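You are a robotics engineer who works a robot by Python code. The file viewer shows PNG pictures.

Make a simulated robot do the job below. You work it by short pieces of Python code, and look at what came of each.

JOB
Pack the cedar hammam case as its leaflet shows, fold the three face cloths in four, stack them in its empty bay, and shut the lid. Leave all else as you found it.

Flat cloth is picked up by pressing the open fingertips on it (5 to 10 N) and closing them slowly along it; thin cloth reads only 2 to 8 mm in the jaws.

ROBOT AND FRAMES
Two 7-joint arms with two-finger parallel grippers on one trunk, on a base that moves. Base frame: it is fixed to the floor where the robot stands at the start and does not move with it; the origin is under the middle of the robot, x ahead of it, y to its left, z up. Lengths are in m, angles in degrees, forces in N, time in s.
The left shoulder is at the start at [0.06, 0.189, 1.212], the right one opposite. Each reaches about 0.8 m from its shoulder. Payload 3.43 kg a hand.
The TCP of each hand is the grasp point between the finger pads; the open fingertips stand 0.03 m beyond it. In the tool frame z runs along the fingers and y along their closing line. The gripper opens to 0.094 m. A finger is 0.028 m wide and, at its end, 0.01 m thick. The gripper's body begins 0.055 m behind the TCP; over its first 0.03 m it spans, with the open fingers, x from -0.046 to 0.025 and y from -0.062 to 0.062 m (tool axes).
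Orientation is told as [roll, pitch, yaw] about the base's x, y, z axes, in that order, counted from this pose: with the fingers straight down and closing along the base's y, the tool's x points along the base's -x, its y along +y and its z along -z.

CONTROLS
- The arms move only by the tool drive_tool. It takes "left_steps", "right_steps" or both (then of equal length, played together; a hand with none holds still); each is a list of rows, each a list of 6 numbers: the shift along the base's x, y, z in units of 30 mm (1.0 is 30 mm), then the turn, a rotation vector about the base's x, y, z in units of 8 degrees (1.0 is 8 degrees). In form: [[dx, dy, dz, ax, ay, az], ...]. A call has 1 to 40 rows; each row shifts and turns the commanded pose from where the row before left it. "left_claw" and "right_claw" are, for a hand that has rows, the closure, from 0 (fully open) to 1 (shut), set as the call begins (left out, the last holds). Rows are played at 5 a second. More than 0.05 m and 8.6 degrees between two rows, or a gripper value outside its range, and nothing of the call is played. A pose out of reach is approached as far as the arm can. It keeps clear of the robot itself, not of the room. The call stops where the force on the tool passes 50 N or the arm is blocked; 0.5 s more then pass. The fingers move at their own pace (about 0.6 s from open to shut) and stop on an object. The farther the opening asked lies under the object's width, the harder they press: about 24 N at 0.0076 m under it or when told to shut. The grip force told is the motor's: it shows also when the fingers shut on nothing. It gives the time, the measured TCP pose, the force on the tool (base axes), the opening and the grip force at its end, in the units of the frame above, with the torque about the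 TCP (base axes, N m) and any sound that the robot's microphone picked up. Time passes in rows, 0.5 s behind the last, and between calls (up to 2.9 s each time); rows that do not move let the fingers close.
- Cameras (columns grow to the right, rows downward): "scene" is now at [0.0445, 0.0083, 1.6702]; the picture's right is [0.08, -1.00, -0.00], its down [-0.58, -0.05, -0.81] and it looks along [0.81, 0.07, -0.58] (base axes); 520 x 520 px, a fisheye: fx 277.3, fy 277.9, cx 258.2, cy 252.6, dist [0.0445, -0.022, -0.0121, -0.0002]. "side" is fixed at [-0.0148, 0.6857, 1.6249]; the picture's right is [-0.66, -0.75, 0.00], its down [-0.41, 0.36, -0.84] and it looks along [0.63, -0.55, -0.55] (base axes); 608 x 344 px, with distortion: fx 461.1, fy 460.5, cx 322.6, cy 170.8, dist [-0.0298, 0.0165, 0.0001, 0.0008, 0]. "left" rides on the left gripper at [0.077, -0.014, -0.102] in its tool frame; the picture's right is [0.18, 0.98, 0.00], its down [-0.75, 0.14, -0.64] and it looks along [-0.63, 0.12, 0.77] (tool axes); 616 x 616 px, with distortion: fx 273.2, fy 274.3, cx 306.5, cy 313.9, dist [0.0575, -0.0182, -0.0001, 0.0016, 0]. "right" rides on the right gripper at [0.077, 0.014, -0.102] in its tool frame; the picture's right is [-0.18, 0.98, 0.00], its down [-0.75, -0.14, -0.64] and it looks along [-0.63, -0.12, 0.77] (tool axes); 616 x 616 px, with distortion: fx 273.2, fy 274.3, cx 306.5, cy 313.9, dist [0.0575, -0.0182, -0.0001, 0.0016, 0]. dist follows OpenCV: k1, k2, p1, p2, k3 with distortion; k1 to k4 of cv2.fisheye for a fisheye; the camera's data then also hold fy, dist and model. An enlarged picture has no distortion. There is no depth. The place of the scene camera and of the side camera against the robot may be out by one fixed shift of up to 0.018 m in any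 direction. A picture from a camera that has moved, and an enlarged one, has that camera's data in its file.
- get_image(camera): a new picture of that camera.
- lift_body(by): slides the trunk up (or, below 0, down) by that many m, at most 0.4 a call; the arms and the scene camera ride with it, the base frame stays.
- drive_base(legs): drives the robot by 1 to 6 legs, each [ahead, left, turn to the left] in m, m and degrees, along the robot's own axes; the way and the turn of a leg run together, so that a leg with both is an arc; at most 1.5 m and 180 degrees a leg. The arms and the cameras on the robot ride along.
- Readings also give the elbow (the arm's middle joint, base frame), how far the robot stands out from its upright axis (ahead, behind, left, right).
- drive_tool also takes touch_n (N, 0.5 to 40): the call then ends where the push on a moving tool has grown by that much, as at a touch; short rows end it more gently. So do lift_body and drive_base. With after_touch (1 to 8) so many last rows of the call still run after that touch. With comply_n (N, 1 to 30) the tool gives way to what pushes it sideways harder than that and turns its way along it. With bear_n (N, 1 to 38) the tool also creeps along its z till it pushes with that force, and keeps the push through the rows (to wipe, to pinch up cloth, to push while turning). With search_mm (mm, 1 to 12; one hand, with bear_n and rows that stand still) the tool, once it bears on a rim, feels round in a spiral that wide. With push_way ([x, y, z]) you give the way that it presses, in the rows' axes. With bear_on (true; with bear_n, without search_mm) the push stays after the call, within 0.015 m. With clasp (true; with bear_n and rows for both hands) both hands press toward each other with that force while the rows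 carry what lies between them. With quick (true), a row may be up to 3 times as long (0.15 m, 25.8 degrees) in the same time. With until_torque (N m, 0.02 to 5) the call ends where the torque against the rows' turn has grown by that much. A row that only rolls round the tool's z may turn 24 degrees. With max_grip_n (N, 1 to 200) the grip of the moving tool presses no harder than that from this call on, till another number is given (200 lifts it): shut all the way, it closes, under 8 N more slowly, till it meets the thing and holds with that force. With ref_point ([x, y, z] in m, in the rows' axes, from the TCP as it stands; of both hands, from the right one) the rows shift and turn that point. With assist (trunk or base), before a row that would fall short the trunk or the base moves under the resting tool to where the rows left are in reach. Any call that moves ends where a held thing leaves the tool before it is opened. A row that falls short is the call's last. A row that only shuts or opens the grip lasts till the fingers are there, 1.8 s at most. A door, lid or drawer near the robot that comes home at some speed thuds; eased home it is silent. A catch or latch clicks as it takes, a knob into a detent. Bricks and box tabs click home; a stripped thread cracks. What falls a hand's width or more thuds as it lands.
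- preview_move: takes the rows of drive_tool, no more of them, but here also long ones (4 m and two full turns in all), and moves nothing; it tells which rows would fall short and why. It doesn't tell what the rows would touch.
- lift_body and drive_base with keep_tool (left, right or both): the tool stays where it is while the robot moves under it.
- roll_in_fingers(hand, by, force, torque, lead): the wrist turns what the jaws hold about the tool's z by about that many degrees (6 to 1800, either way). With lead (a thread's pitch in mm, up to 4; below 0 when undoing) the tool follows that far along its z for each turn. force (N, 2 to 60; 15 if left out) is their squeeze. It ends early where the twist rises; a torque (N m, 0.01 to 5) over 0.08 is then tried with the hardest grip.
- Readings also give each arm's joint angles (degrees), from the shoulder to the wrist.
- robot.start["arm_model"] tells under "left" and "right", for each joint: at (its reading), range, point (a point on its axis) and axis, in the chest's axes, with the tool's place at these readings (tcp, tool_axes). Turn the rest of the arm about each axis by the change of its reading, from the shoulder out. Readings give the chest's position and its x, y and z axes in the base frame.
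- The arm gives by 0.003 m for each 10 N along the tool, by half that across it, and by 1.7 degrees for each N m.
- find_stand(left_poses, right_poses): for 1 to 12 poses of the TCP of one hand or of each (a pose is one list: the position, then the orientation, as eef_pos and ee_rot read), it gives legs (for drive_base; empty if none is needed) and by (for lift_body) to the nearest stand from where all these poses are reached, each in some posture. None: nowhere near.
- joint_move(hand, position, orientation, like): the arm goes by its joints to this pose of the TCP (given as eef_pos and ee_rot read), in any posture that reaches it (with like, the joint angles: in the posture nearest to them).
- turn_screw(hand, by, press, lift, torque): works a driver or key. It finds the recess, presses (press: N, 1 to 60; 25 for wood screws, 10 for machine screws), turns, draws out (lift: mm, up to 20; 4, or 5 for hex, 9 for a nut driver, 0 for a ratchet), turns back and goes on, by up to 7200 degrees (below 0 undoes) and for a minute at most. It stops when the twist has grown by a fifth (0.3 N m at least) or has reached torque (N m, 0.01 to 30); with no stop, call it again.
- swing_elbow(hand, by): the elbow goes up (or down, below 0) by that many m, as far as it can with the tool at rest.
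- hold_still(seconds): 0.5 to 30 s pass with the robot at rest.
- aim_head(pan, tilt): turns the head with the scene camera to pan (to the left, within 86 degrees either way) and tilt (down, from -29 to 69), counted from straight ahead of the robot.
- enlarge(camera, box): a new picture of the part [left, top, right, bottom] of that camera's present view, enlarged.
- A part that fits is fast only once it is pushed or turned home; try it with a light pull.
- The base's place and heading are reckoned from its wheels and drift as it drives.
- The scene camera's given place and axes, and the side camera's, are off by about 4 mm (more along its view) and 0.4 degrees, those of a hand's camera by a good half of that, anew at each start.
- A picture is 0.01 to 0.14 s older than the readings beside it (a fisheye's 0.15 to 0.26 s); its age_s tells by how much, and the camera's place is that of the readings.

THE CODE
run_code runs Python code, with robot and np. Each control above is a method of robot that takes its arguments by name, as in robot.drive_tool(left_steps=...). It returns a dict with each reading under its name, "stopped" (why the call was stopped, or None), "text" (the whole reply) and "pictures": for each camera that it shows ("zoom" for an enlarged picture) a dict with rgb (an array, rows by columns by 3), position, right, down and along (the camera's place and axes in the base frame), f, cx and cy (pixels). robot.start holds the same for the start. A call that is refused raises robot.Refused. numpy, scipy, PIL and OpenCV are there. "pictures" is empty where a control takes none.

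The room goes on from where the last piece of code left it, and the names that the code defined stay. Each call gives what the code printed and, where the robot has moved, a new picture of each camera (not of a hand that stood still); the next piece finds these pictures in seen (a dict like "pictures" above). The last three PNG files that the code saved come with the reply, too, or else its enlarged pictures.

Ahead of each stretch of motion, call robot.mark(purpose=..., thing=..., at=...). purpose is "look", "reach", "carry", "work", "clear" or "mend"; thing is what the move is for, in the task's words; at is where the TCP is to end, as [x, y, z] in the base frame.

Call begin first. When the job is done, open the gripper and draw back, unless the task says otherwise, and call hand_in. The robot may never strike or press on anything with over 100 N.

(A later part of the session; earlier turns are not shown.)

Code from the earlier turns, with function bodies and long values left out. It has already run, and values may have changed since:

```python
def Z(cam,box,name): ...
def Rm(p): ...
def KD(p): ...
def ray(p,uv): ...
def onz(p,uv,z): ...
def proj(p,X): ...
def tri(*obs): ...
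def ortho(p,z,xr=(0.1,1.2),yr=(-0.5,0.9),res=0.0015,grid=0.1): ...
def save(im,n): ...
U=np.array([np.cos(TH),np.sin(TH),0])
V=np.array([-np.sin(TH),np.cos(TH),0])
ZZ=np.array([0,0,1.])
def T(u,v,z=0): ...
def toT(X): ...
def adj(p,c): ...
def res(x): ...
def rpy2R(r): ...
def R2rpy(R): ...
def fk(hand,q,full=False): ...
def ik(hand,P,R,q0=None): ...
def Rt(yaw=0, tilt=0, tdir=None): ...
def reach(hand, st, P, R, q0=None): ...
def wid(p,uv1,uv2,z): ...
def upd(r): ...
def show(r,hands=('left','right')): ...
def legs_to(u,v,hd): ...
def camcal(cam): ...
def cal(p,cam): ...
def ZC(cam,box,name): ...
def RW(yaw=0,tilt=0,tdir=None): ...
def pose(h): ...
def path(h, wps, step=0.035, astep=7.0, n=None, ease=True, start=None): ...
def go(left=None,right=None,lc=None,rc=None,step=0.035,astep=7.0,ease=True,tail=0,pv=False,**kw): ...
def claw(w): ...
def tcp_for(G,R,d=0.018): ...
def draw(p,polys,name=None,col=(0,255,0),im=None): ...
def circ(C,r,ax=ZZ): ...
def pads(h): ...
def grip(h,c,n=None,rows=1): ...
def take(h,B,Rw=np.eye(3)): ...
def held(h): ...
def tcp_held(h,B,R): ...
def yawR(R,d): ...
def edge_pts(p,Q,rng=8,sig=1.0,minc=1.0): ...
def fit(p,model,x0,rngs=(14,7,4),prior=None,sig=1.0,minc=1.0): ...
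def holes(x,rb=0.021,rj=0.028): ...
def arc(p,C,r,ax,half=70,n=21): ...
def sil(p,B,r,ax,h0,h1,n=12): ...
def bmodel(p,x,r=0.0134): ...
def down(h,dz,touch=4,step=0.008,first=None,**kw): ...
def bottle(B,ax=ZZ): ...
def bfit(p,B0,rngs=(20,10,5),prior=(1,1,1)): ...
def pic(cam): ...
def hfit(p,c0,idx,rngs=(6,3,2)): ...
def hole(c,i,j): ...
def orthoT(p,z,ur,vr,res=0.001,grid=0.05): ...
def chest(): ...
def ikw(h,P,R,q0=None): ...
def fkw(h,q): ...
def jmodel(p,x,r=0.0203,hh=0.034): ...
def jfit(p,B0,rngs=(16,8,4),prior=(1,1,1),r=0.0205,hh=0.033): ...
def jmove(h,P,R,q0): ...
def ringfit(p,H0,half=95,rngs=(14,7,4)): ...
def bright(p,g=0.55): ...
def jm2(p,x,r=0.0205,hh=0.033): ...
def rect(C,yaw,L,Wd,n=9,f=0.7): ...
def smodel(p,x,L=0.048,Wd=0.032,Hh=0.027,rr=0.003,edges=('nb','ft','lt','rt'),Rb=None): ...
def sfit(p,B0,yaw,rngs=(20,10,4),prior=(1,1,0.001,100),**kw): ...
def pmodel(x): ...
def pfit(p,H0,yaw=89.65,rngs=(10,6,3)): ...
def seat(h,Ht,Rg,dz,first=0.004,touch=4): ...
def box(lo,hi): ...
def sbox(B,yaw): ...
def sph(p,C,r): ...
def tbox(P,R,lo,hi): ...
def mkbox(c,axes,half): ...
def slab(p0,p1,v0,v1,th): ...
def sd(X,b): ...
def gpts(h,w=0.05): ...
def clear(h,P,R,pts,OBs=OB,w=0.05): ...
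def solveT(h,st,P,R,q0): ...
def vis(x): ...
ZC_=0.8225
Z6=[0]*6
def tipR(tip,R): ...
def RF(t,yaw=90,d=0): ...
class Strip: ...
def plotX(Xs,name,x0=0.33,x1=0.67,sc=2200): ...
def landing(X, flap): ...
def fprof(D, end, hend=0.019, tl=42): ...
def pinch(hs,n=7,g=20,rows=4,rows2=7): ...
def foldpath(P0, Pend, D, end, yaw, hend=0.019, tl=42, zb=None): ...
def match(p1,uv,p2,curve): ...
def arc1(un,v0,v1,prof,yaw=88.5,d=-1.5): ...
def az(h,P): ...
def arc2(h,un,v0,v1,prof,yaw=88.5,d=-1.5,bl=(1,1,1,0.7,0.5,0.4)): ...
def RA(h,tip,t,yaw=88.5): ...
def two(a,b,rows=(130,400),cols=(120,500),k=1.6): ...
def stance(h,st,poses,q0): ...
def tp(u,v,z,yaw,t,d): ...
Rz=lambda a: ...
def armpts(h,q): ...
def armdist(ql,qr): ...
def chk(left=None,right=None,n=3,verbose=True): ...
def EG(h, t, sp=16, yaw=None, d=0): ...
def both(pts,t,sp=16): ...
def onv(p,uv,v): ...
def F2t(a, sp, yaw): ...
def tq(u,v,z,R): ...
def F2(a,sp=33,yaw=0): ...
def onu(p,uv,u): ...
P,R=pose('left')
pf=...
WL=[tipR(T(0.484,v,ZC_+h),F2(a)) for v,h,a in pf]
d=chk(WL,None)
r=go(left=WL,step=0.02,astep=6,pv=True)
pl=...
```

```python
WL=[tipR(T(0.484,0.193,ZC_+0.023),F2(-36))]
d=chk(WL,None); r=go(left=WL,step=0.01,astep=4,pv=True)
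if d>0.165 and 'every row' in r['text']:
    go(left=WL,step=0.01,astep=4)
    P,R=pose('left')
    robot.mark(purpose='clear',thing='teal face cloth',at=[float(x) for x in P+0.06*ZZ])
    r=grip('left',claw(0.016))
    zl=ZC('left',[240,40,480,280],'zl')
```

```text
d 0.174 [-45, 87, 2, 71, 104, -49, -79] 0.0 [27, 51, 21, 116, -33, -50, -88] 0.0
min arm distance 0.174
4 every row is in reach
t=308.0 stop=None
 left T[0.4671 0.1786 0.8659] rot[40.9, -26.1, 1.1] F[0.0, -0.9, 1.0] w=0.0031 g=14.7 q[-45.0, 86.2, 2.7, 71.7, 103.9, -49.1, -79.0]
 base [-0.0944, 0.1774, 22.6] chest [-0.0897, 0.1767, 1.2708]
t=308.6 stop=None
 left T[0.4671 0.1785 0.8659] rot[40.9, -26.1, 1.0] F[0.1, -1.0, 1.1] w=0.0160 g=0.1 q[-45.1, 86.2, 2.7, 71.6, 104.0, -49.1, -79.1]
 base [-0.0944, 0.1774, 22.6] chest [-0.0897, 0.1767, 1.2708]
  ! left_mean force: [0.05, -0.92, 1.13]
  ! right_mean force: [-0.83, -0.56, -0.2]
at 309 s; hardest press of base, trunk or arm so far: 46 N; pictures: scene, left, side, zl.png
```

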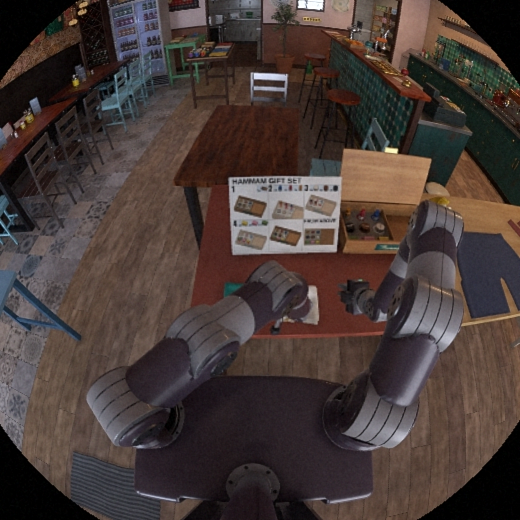

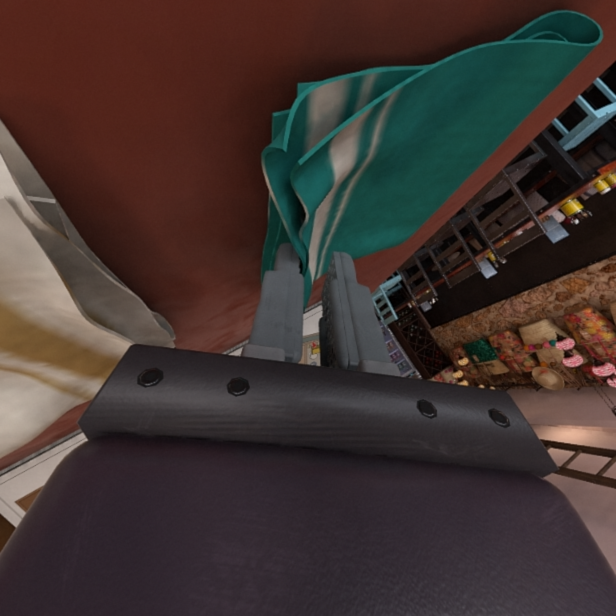

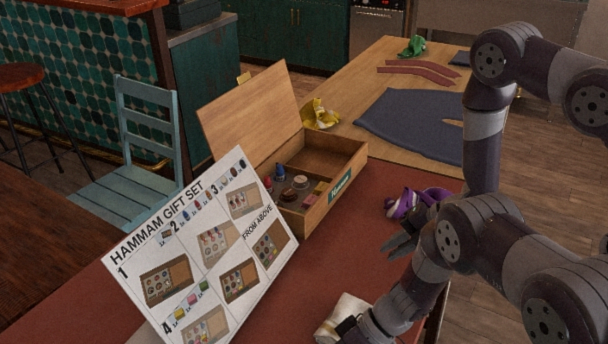

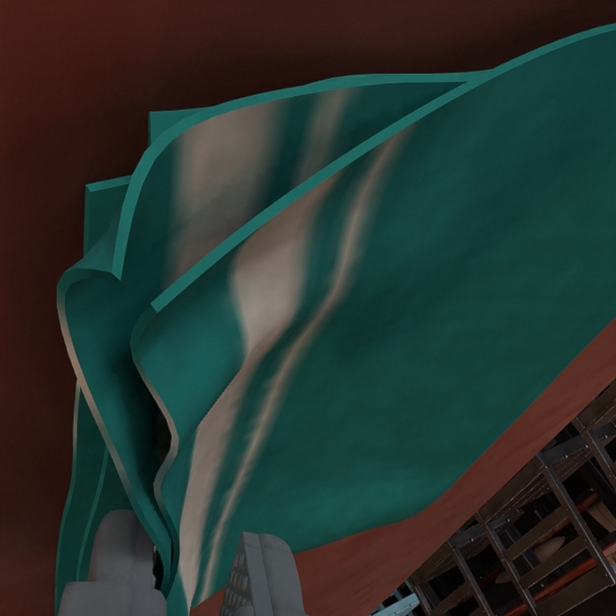

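```python
P,R=pose('left'); PR,RR=pose('right')
WL=[(P-0.022*V-0.012*U+0.010*ZZ,R),(P-0.025*V-0.03*U+0.045*ZZ,F2(-24)),tipR(T(0.45,0.27,0.95),F2(-2,36)),tipR(T(0.43,0.36,0.97),F2(5,40))]
WR=[(PR-0.03*V,RR),(PR-0.04*V,RR),(PR-0.04*V+0.01*ZZ,RR),(PR-0.04*V+0.02*ZZ,RR)]
d=chk(WL,None); r=go(left=WL,step=0.03,astep=6,pv=True)
```

```text
d 0.156 [-48, 86, 2, 71, 108, -50, -81] 0.0 [27, 51, 21, 116, -33, -50, -88] 0.0
d 0.188 [-47, 71, 8, 86, 97, -39, -63] 0.0 [27, 51, 21, 116, -33, -50, -88] 0.0
d 0.346 [-25, 39, 33, 107, 27, -36, -3] 0.0 [27, 51, 21, 116, -33, -50, -88] 0.0
d 0.378 [-3, 32, 41, 117, -3, -49, 7] 0.0 [27, 51, 21, 116, -33, -50, -88] 0.0
min arm distance 0.156
12 every row is in reach
at 309 s; hardest press of base, trunk or arm so far: 46 N; pictures: scene, side
```

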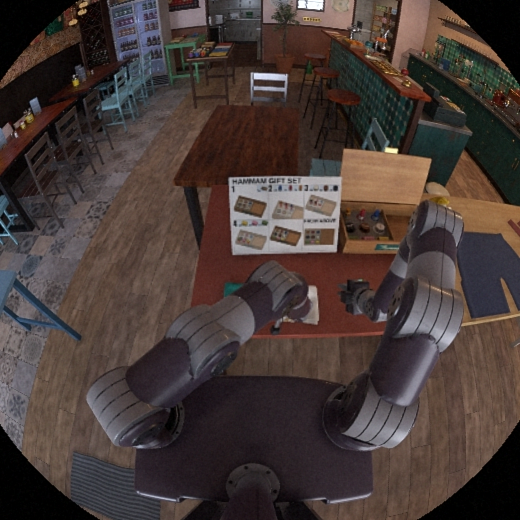

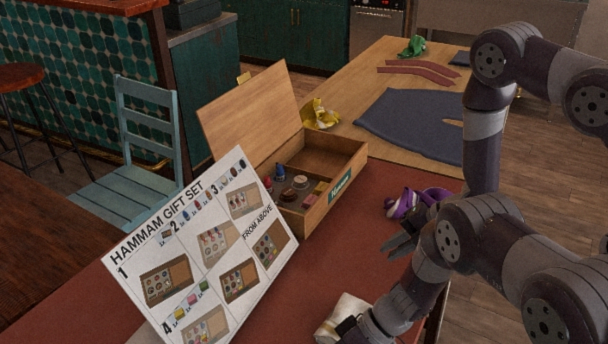

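```python
robot.mark(purpose='clear',thing='teal face cloth',at=[float(x) for x in WL[-1][0]])
go(left=WL,step=0.025,astep=6)
zs=ZC('scene',[195,255,335,355],'zs')
save(orthoT(zs,0.828,(0.33,0.62),(-0.08,0.40),0.0005),'o')
zp=ZC('side',[370,165,480,245],'zp')
```

```text
t=312.0 stop=None
 left T[0.4115 0.3625 0.9927] rot[-6.7, -39.7, 26.5] F[-0.2, -0.3, 0.5] w=0.0160 g=0.0 q[-3.2, 32.3, 39.8, 117.0, -2.8, -49.4, 7.4]
 base [-0.0944, 0.1774, 22.6] chest [-0.0904, 0.1777, 1.2721]
at 312 s; hardest press of base, trunk or arm so far: 46 N; pictures: scene, left, side, zs.png, o.png, zp.png
```

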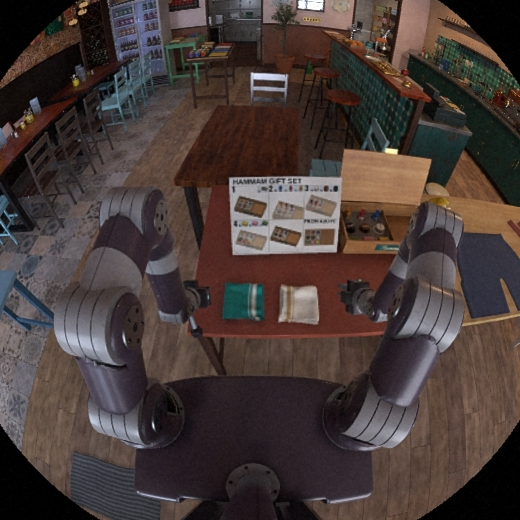

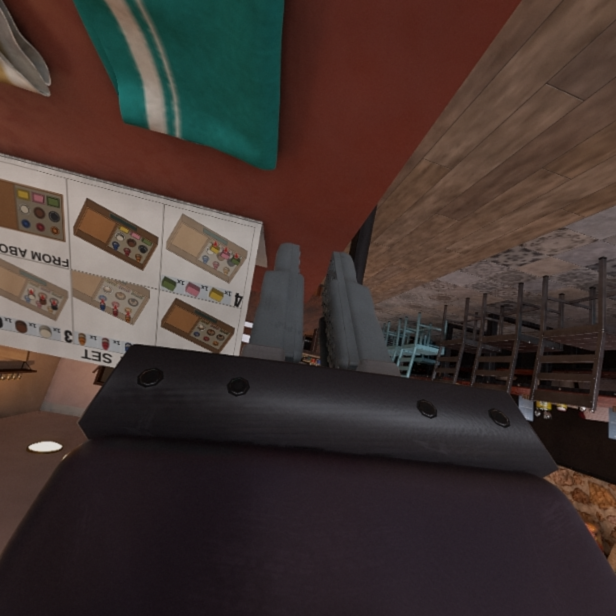

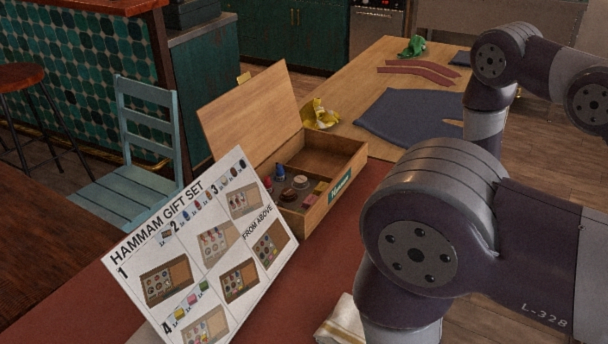

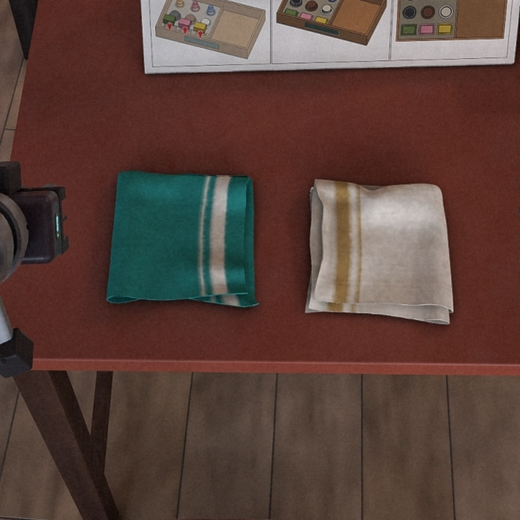

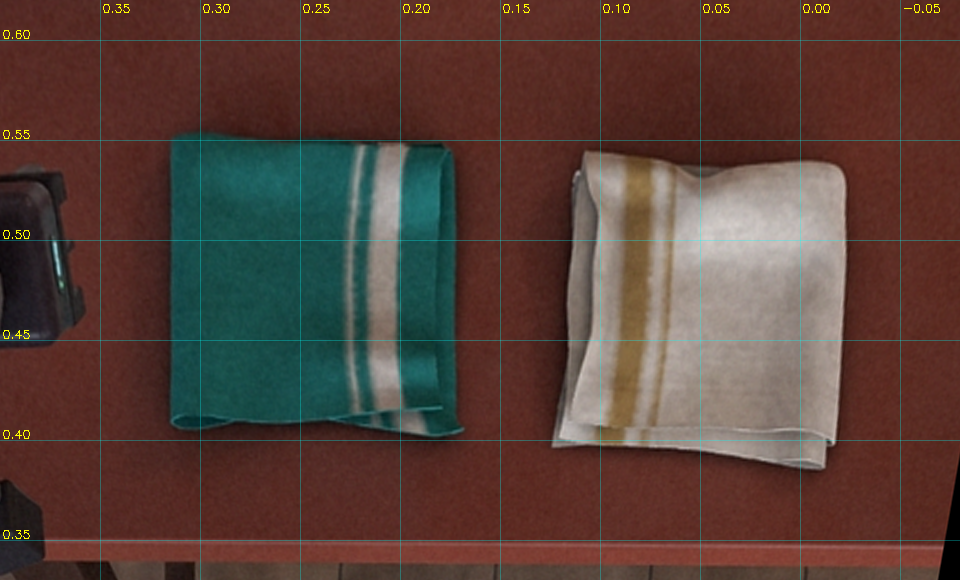

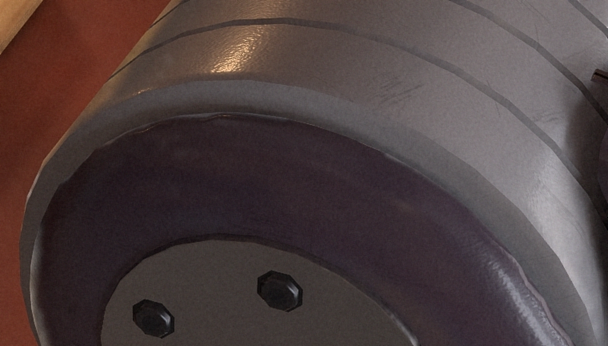

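```python
robot.mark(purpose='reach',thing='purple face cloth',at=[float(x) for x in T(0.41,-0.22,0.99)])
L=legs_to(-0.04,-0.38,22.6); L=[[float(a) for a in L[1]]]; print(L)
r=upd(robot.drive_base(legs=L)); show(r)
ps=pic('scene')
print(proj(ps,T(0.46,-0.43,0.84)))
```

```text
[[-0.02367484988582494, -0.5797664602310597, 0.0]]
t=315.3 stop=None
 left T[ 0.3885 -0.2036  0.9924] rot[-6.8, -39.7, 27.0] F[0.1, 0.1, 0.5] w=0.0160 g=0.1 q[-3.1, 32.2, 39.9, 117.0, -2.8, -49.4, 7.3]
 right T[ 0.4099 -0.6511  0.9622] rot[-42.3, -5.8, 118.1] F[-0.7, -0.3, -0.4] w=0.0139 g=0.1 q[26.8, 50.2, 23.1, 115.2, -33.6, -49.6, -88.3]
 base [0.1004, -0.361, 22.8] chest [0.1045, -0.357, 1.272]
[[274.1513 298.6027]]
at 315 s; hardest press of base, trunk or arm so far: 46 N; pictures: scene, right, left, side
```

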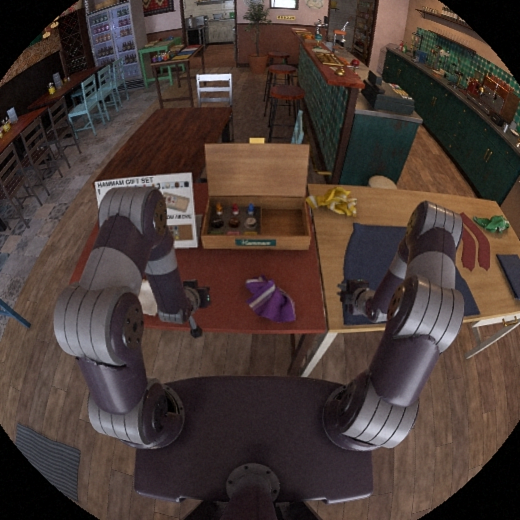

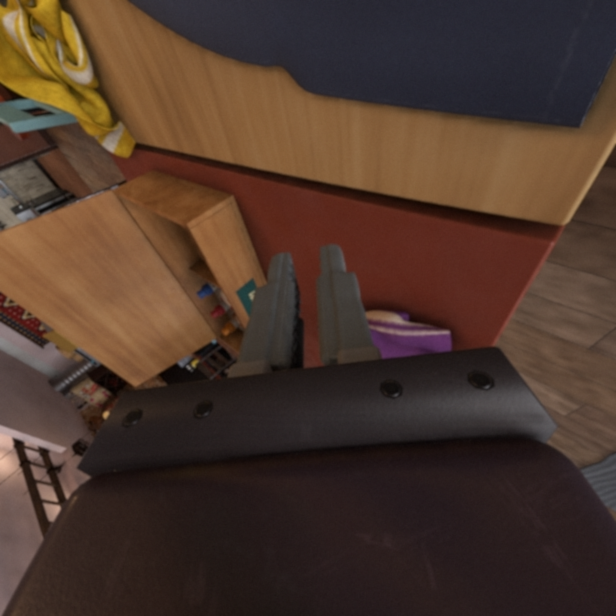

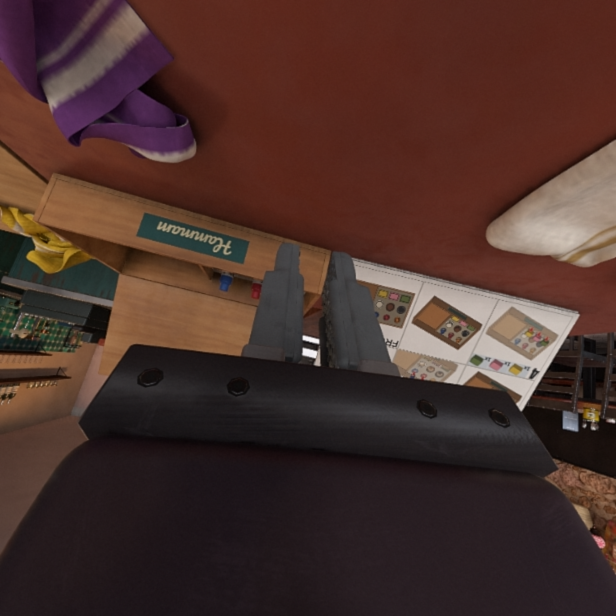

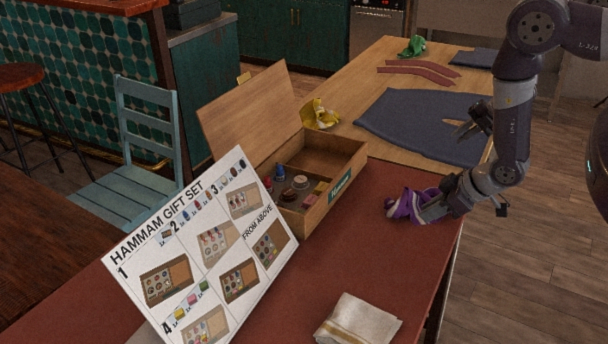

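```python
zs=ZC('scene',[238,265,308,335],'zs')
zl=ZC('left',[0,0,220,220],'zl')
save(orthoT(zs,0.825,(0.32,0.62),(-0.62,-0.28),0.0004),'o')
```

```text
at 315 s; hardest press of base, trunk or arm so far: 46 N; pictures: zs.png, zl.png, o.png
```

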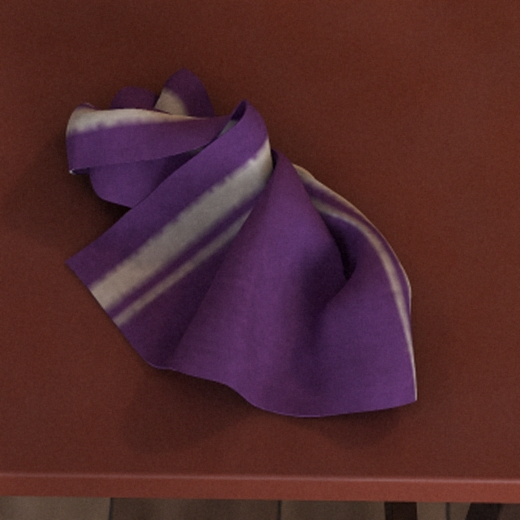

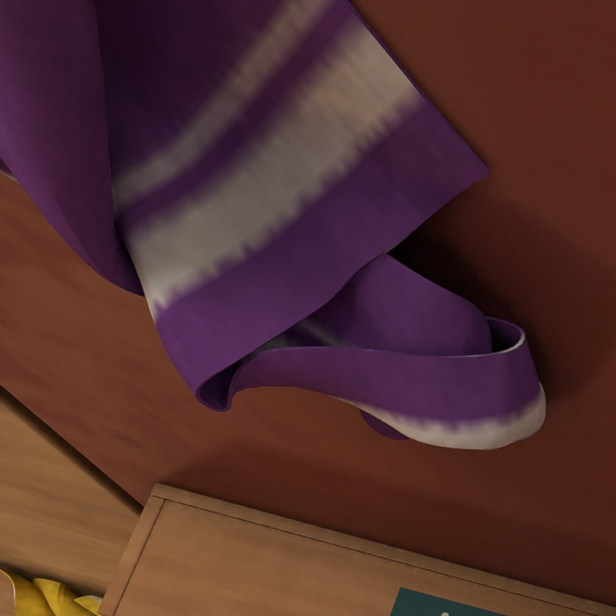

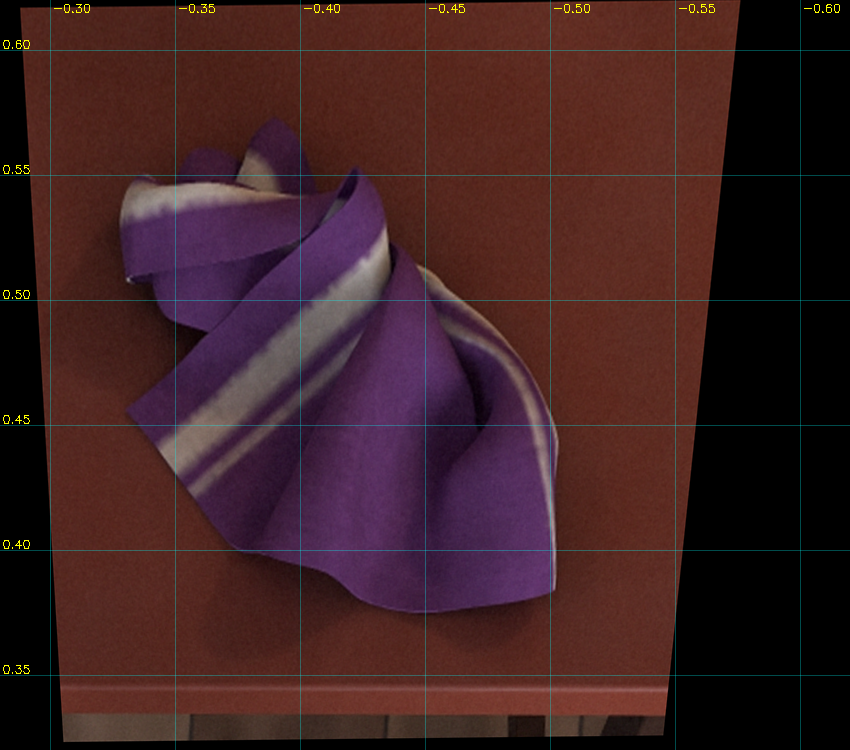

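```python
zr=ZC('right',[355,270,475,390],'zr')
zp=ZC('side',[375,170,475,240],'zp')
X,e=tri((zl,(488,171)),(zs,(66,263))); print('A',toT(X),e)
X,e=tri((zl,(420,95)),(zs,(90,290))); print('A stripe',toT(X),e)
```

```text
A [ 0.4511 -0.3324  0.8278] [2.7, 2.7]
A stripe [ 0.4365 -0.3446  0.8281] [2.3, 2.3]
at 315 s; hardest press of base, trunk or arm so far: 46 N; pictures: zr.png, zp.png
```

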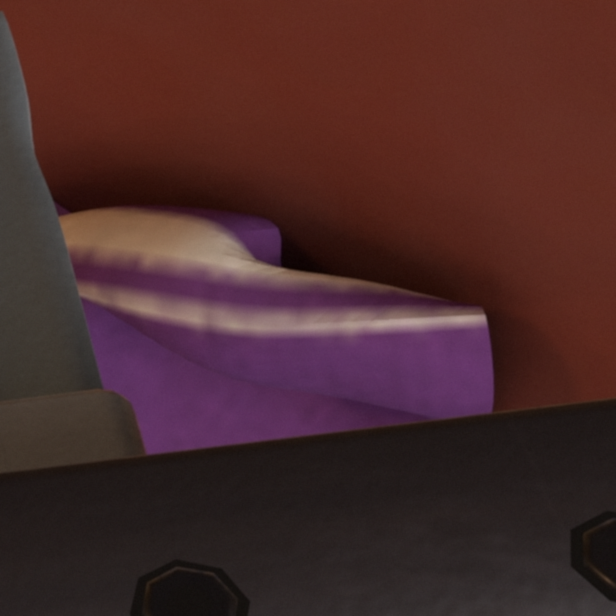

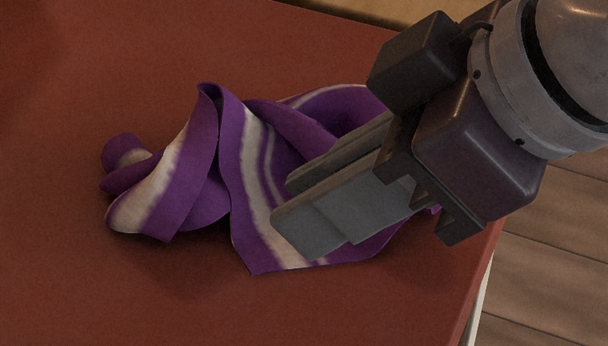

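```python
def curve_tri(p1,uv,p2,poly):
    poly=np.array(poly,float)
    return min((tri((p1,uv),(p2,tuple(poly[i]*(1-f)+poly[i+1]*f))) for i in range(len(poly)-1) for f in np.linspace(0,1,21)),key=lambda t:t[1][0])
stripe=[(100,300),(150,262),(200,222),(245,187),(270,160)]
for uv in [(392,62),(320,140),(240,205),(170,262)]:
    X,e=curve_tri(zl,uv,zs,stripe); print(uv,toT(X),e)
pl=pic('left'); pr=pic('right')
print('front edge R',toT(onz(pr,[(556,240)],0.819)),toT(onz(pr,[(500,330)],0.819)), 'right end',toT(onz(pr,[(400,196)],0.82)))
def EGy(h,t,azm,sp=13): return Rz(azm)@EG(h,t,sp)
G0=EGy('left',42,-46,8); G1=EGy('left',42,0,8)
def lowtip(P,R):
    # pose that puts the lower finger's outer tip edge at P
    y=R[:,1]*(1 if R[2,1]<0 else -1); return (np.array(P)-0.008*y-0.029*R[:,2],R)
P0=T(0.463,-0.388,0.826)
WL=[lowtip(P0+0.07*ZZ-0.03*G0[:,2],G0),lowtip(P0+0.006*ZZ,G0),lowtip(T(0.367,-0.335,0.826),G1)]
chk(WL,None); r=go(left=WL,pv=True)
```

```text
(392, 62) [ 0.4316 -0.3495  0.8272] [2.2, 2.2]
(320, 140) [ 0.4368 -0.3636  0.8462] [0.0, 0.0]
(240, 205) [ 0.4499 -0.3853  0.8582] [0.1, 0.1]
(170, 262) [ 0.4639 -0.4073  0.8687] [0.0, 0.0]
front edge R [ 0.3351 -0.6189  0.819 ] [ 0.3366 -0.527   0.819 ] right end [ 0.4376 -0.63    0.82  ]
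d 0.34 [-10, 50, 34, 87, -57, -37, -70] 0.0 [27, 50, 23, 115, -34, -49, -88] 0.0
d 0.341 [-13, 68, 32, 72, -54, -37, -71] 0.0 [27, 50, 23, 115, -34, -49, -88] 0.0
d 0.316 [-32, 58, 50, 88, 16, -58, -75] 0.0 [27, 50, 23, 115, -34, -49, -88] 0.0
min arm distance 0.316
29 every row is in reach
at 315 s; hardest press of base, trunk or arm so far: 46 N; pictures: scene, side
```

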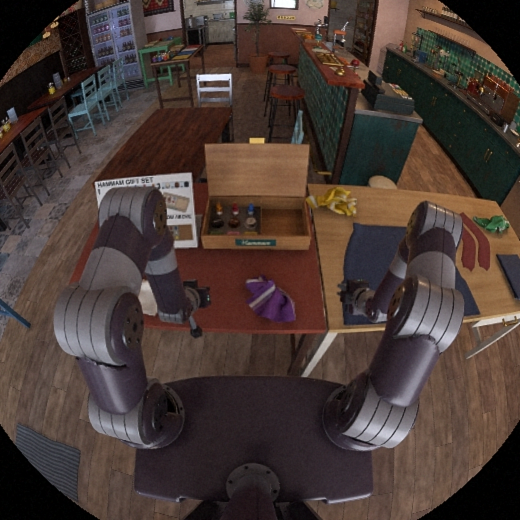

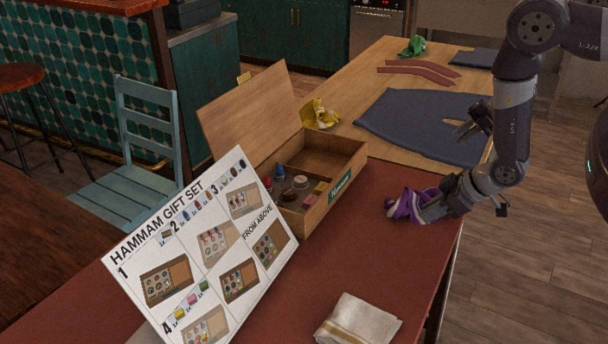

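```python
G0=EGy('left',42,-50,8)
dA=np.cos(np.radians(-52))*U+np.sin(np.radians(-52))*V
P0=T(0.457,-0.381,0.8235)
WL=[lowtip(P0+0.075*ZZ-0.03*dA,G0),lowtip(P0+0.03*ZZ-0.008*dA,G0),lowtip(P0+0.003*ZZ,G0)]
d=chk(WL,None,verbose=False)
robot.mark(purpose='reach',thing='purple face cloth, its free corner',at=[float(x) for x in WL[-1][0]])
go(left=WL,lc=1.0,max_grip_n=16,step=0.028,astep=8)
r=upd(robot.drive_tool(left_steps=[Z6]*4,bear_n=5,push_way=[0,0,-1])); show(r,['left'])
pl=pic('left')
zs=ZC('scene',[228,260,318,345],'zs')
```

```text
min arm distance 0.348
t=320.0 stop=None
 left T[ 0.4508 -0.3705  0.8533] rot[42.4, -6.0, -123.3] F[-0.8, 1.1, 0.3] w=0.0000 g=10.0 q[-10.8, 68.3, 32.8, 70.2, -60.5, -37.9, -70.0]
 base [0.1004, -0.3611, 22.8] chest [0.1055, -0.3593, 1.2722]
t=320.9 stop=None
 left T[ 0.4508 -0.3697  0.8519] rot[42.6, -5.9, -123.3] F[-1.5, -0.4, 6.1] w=0.0000 g=10.2 q[-10.6, 68.7, 32.7, 69.8, -60.6, -38.1, -70.1]
 base [0.1004, -0.3611, 22.8] chest [0.1049, -0.3595, 1.2723]
  ! left_mean force: [-0.9, 0.29, 3.17]
  ! right_mean force: [-0.27, -0.62, -0.33]
at 321 s; hardest press of base, trunk or arm so far: 46 N; pictures: scene, left, side, zs.png
```

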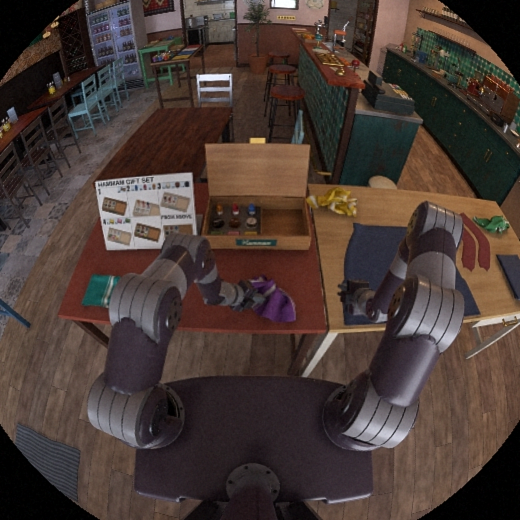

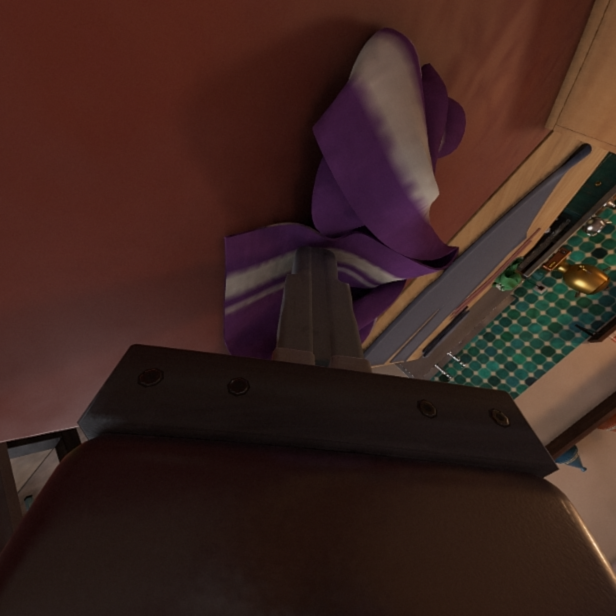

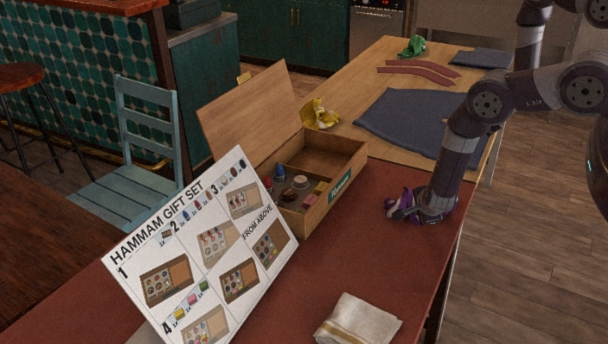

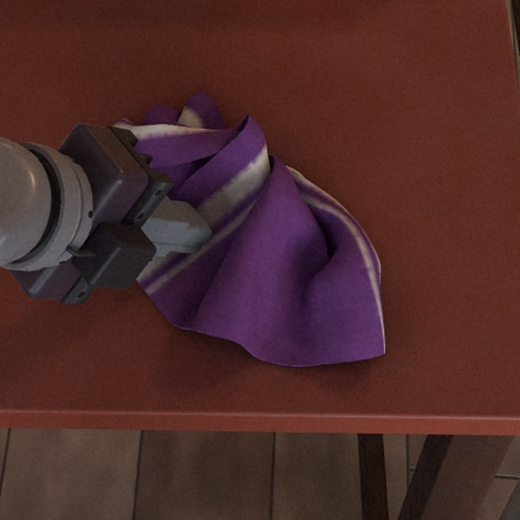

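```python
A_=onz(pl,[(225,238)],0.8225); E_=onz(pl,[(224,335)],0.8225); print(toT(A_),toT(E_),'front',toT(onz(pl,[(3,441)],0.819)))
P,R=pose('left')
e=E_-A_; ang=np.degrees(np.arctan2(e@V,e@U)); rot=-90-ang; print('edge azimuth',ang,'turn',rot)
rot=min(rot,50)
Sm=A_+0.025*e/np.linalg.norm(e)           # point of the edge to be gripped
tgt=T(0.313,-0.315,0.8225)
Pn=tgt+Rz(rot)@(P-Sm); Pn[2]=P[2]; print(toT(Pn))
WL=[(Pn,Rz(rot)@R)]
d=chk(WL,None); r=go(left=WL,step=0.015,astep=5,pv=True)
if d>0.17 and 'every row' in r['text']:
    robot.mark(purpose='work',thing='purple face cloth, slide its corner over the table edge',at=[float(x) for x in Pn])
    go(left=WL,step=0.015,astep=5,bear_n=5,push_way=[0,0,-1])
    pl=pic('left')
    zs=ZC('scene',[215,275,305,360],'zs')
```

```text
[ 0.4532 -0.334   0.8225] [ 0.4049 -0.3707  0.8225] front [ 0.3424 -0.3063  0.819 ]
edge azimuth -142.72983589492856 turn 52.729835894928556
[ 0.3401 -0.3148  0.8519]
d 0.326 [-30, 57, 55, 88, 13, -61, -75] 0.0 [27, 50, 23, 115, -34, -49, -88] 0.0
min arm distance 0.326
11 every row is in reach
t=323.5 stop=None
 left T[ 0.3409 -0.3161  0.8514] rot[42.5, -6.0, -73.3] F[0.8, 0.1, 5.3] w=0.0000 g=9.6 q[-30.0, 55.0, 57.9, 85.0, 13.5, -60.1, -75.1]
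 base [0.1004, -0.3611, 22.8] chest [0.1051, -0.3599, 1.2722]
at 324 s; hardest press of base, trunk or arm so far: 46 N; pictures: scene, left, side, zs.png
```

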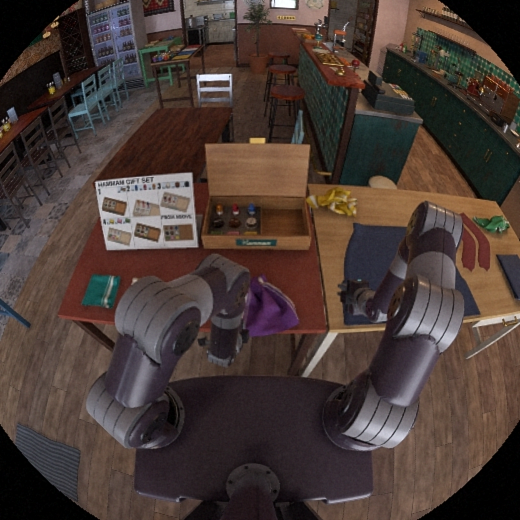

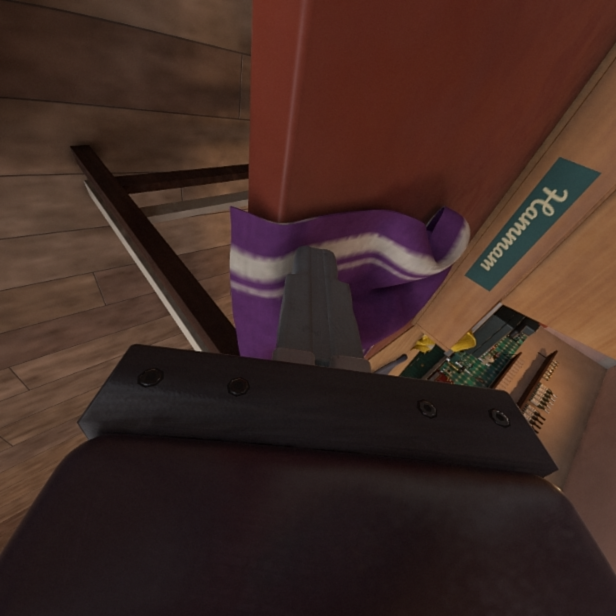

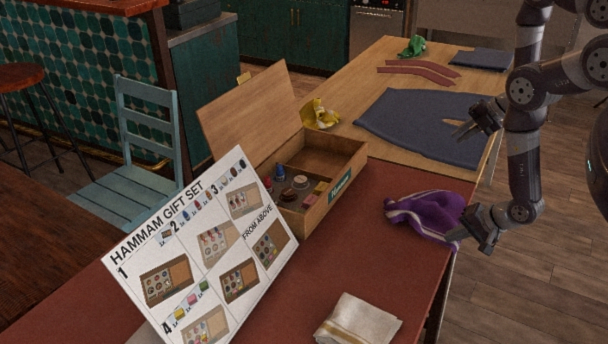

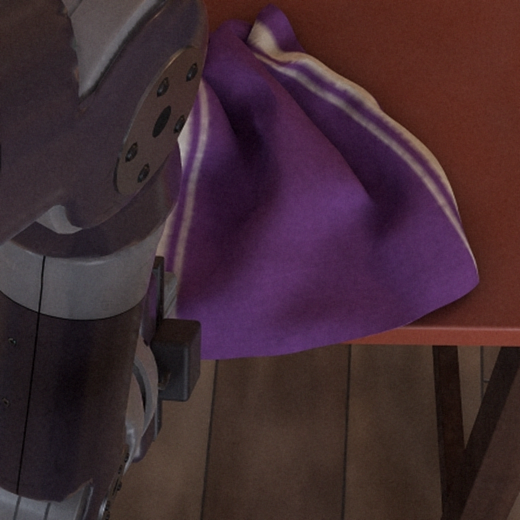

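```python
P,R=pose('left')
WL=[(P+0.09*V,R)]
robot.mark(purpose='work',thing='purple face cloth, draw its near edge out straight',at=[float(x) for x in WL[0][0]])
go(left=WL,step=0.016,bear_n=5,push_way=[0,0,-1])
pl=pic('left')
zs=ZC('scene',[205,265,305,355],'zs')
zp=ZC('side',[355,175,475,275],'zp')
```

```text
t=325.3 stop=None
 left T[ 0.3407 -0.2257  0.8513] rot[42.4, -5.9, -73.3] F[0.1, -0.9, 3.9] w=0.0000 g=10.0 q[-5.2, 54.3, 61.2, 87.0, -5.5, -65.2, -84.4]
 base [0.1004, -0.3611, 22.8] chest [0.1049, -0.359, 1.2722]
at 326 s; hardest press of base, trunk or arm so far: 46 N; pictures: scene, left, side, zs.png, zp.png
```

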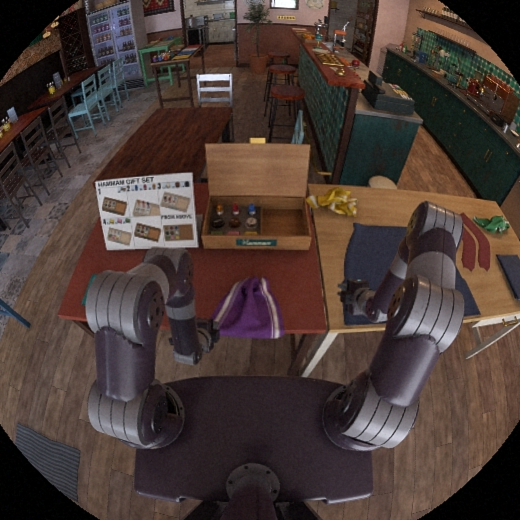

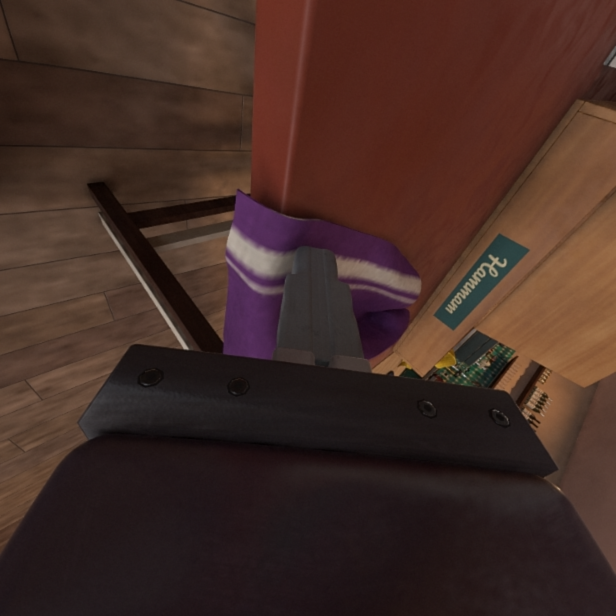

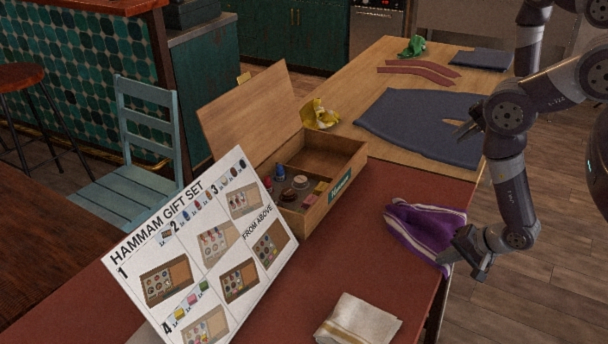

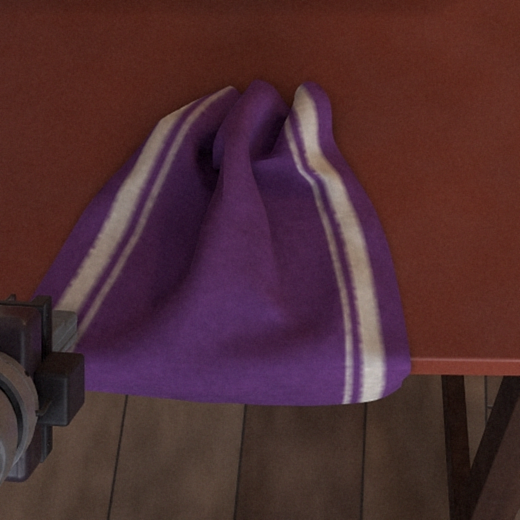

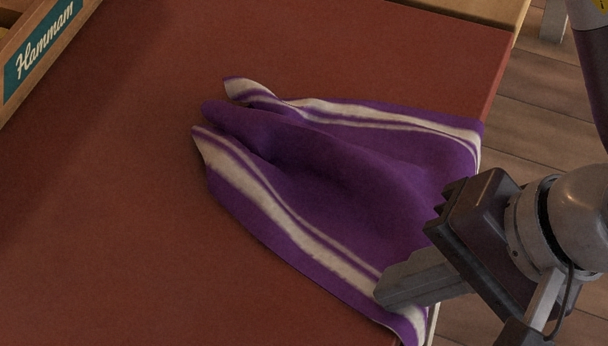

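```python
for z in (0.82,0.80,0.785): print(z,'R stripe end',toT(onz(zs,[(372,401)],z)),'R side@edge',toT(onz(zs,[(411,362)],0.82)),'mid',toT(onz(zs,[(230,403)],z)))
print('front',toT(onz(zs,[(470,359)],0.819)))
for n,uv in [('A',(238,188)),('A stripe',(229,241)),('edge',(224,340))]: print(n,[toT(onz(pl,[uv],z)).tolist() for z in (0.815,0.805)])
print('front L',toT(onz(pl,[(286,195)],0.819)),toT(onz(pl,[(305,10)],0.819)))
P,R=pose('left')
WL=[(P+0.022*ZZ-0.005*U,R),both((0.305,-0.222,-0.47,0.86),50,13)[0],both((0.29,-0.222,-0.47,0.822),58,13)[0]]
WR=[tipR(T(0.38,-0.59,0.92),EG('right',46,10)),both((0.31,-0.222,-0.52,0.87),52,13)[1],both((0.29,-0.222,-0.47,0.815),58,13)[1]]
d=chk(WL,WR); r=go(left=WL,right=WR,pv=True)
```

```text
0.82 R stripe end [ 0.3175 -0.4391  0.82  ] R side@edge [ 0.3441 -0.4658  0.82  ] mid [ 0.3153 -0.3464  0.82  ]
0.8 R stripe end [ 0.3248 -0.4404  0.8   ] R side@edge [ 0.3441 -0.4658  0.82  ] mid [ 0.3225 -0.3456  0.8   ]
0.785 R stripe end [ 0.3303 -0.4413  0.785 ] R side@edge [ 0.3441 -0.4658  0.82  ] mid [ 0.328 -0.345  0.785]
front [ 0.347  -0.5053  0.819 ]
A [[0.32364843731433673, -0.18628676432261337, 0.815], [0.3296522213946867, -0.19177558616807414, 0.805]]
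A stripe [[0.31918480686036244, -0.20832686250678573, 0.815], [0.3247006924312456, -0.21622478411161003, 0.805]]
edge [[0.3141041126140974, -0.2768624346038556, 0.815], [0.31906465132655026, -0.29225165814695653, 0.805]]
front L [ 0.3442 -0.1902  0.819 ] [ 0.3424 -0.1387  0.819 ]
d 0.377 [-5, 49, 62, 92, -5, -66, -84] 0.0 [21, 54, 33, 119, -26, -69, -96] 0.0
d 0.339 [6, 53, 71, 90, -18, -84, -93] 0.0 [8, 70, 46, 110, -18, -96, -97] 0.0
d 0.289 [9, 70, 73, 74, -21, -94, -97] 0.0 [-26, 86, 46, 93, 10, -104, -73] 0.0
min arm distance 0.289
9 every row is in reach
at 326 s; hardest press of base, trunk or arm so far: 46 N; pictures: scene, side
```

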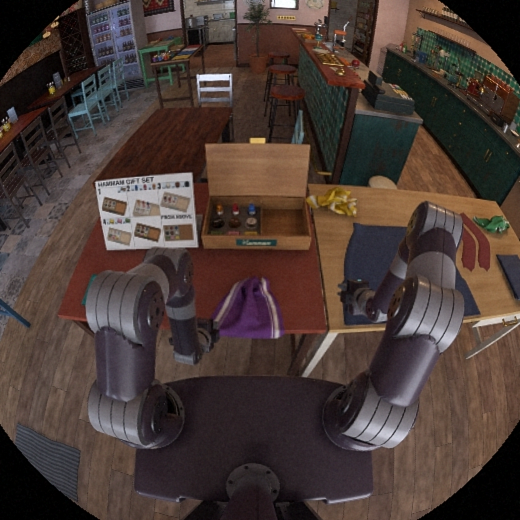

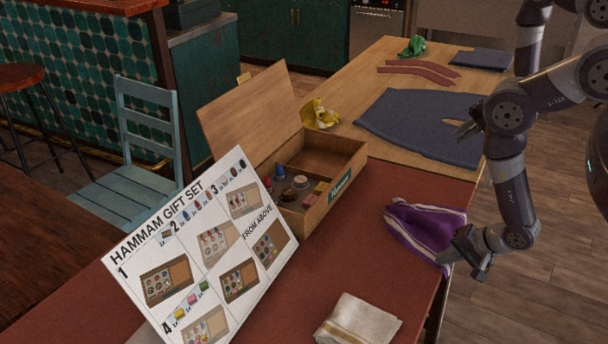

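```python
WL=[(P+0.022*ZZ-0.005*U,R),both((0.300,-0.212,-0.47,0.865),50,13)[0],both((0.283,-0.208,-0.47,0.822),59,13)[0]]
WR=[tipR(T(0.38,-0.59,0.92),EG('right',46,10)),both((0.30,-0.222,-0.505,0.865),52,14)[1],both((0.283,-0.222,-0.452,0.812),60,16)[1]]
d=chk(WL,WR); r=go(left=WL,right=WR,pv=True,step=0.028)
if d>0.17 and 'every row' in r['text']:
    robot.mark(purpose='reach',thing='purple face cloth, its two near corners',at=[float(x) for x in WL[-1][0]])
    go(left=WL,right=WR,step=0.028)
    pl=pic('left');pr=pic('right')
    zl=ZC('left',[190,130,470,410],'zl'); zr=ZC('right',[150,130,430,410],'zr')
    zs=ZC('scene',[205,280,305,360],'zs')
```

```text
d 0.377 [-5, 49, 62, 92, -5, -66, -84] 0.0 [21, 54, 33, 119, -26, -69, -96] 0.0
d 0.335 [12, 52, 72, 92, -22, -83, -96] 0.0 [2, 72, 47, 108, -15, -99, -93] 0.0
d 0.289 [21, 71, 74, 73, -31, -92, -104] 0.0 [-33, 89, 47, 90, 14, -105, -70] 0.0
min arm distance 0.289
12 every row is in reach
t=329.8 stop=None
 left T[ 0.2579 -0.2005  0.8357] rot[59.5, -6.9, -79.0] F[-1.1, -0.1, 1.2] w=0.0000 g=10.1 q[20.7, 70.8, 74.4, 72.5, -31.0, -91.5, -103.4]
 right T[ 0.2577 -0.4589  0.8271] rot[-61.0, -7.7, 126.2] F[-0.6, -0.7, -0.2] w=0.0139 g=0.1 q[-33.5, 87.4, 48.4, 89.2, 14.5, -105.0, -69.6]
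 base [0.1004, -0.3611, 22.8] chest [0.1037, -0.3577, 1.2722]
at 330 s; hardest press of base, trunk or arm so far: 46 N; pictures: scene, right, left, side, zl.png, zr.png, zs.png
```

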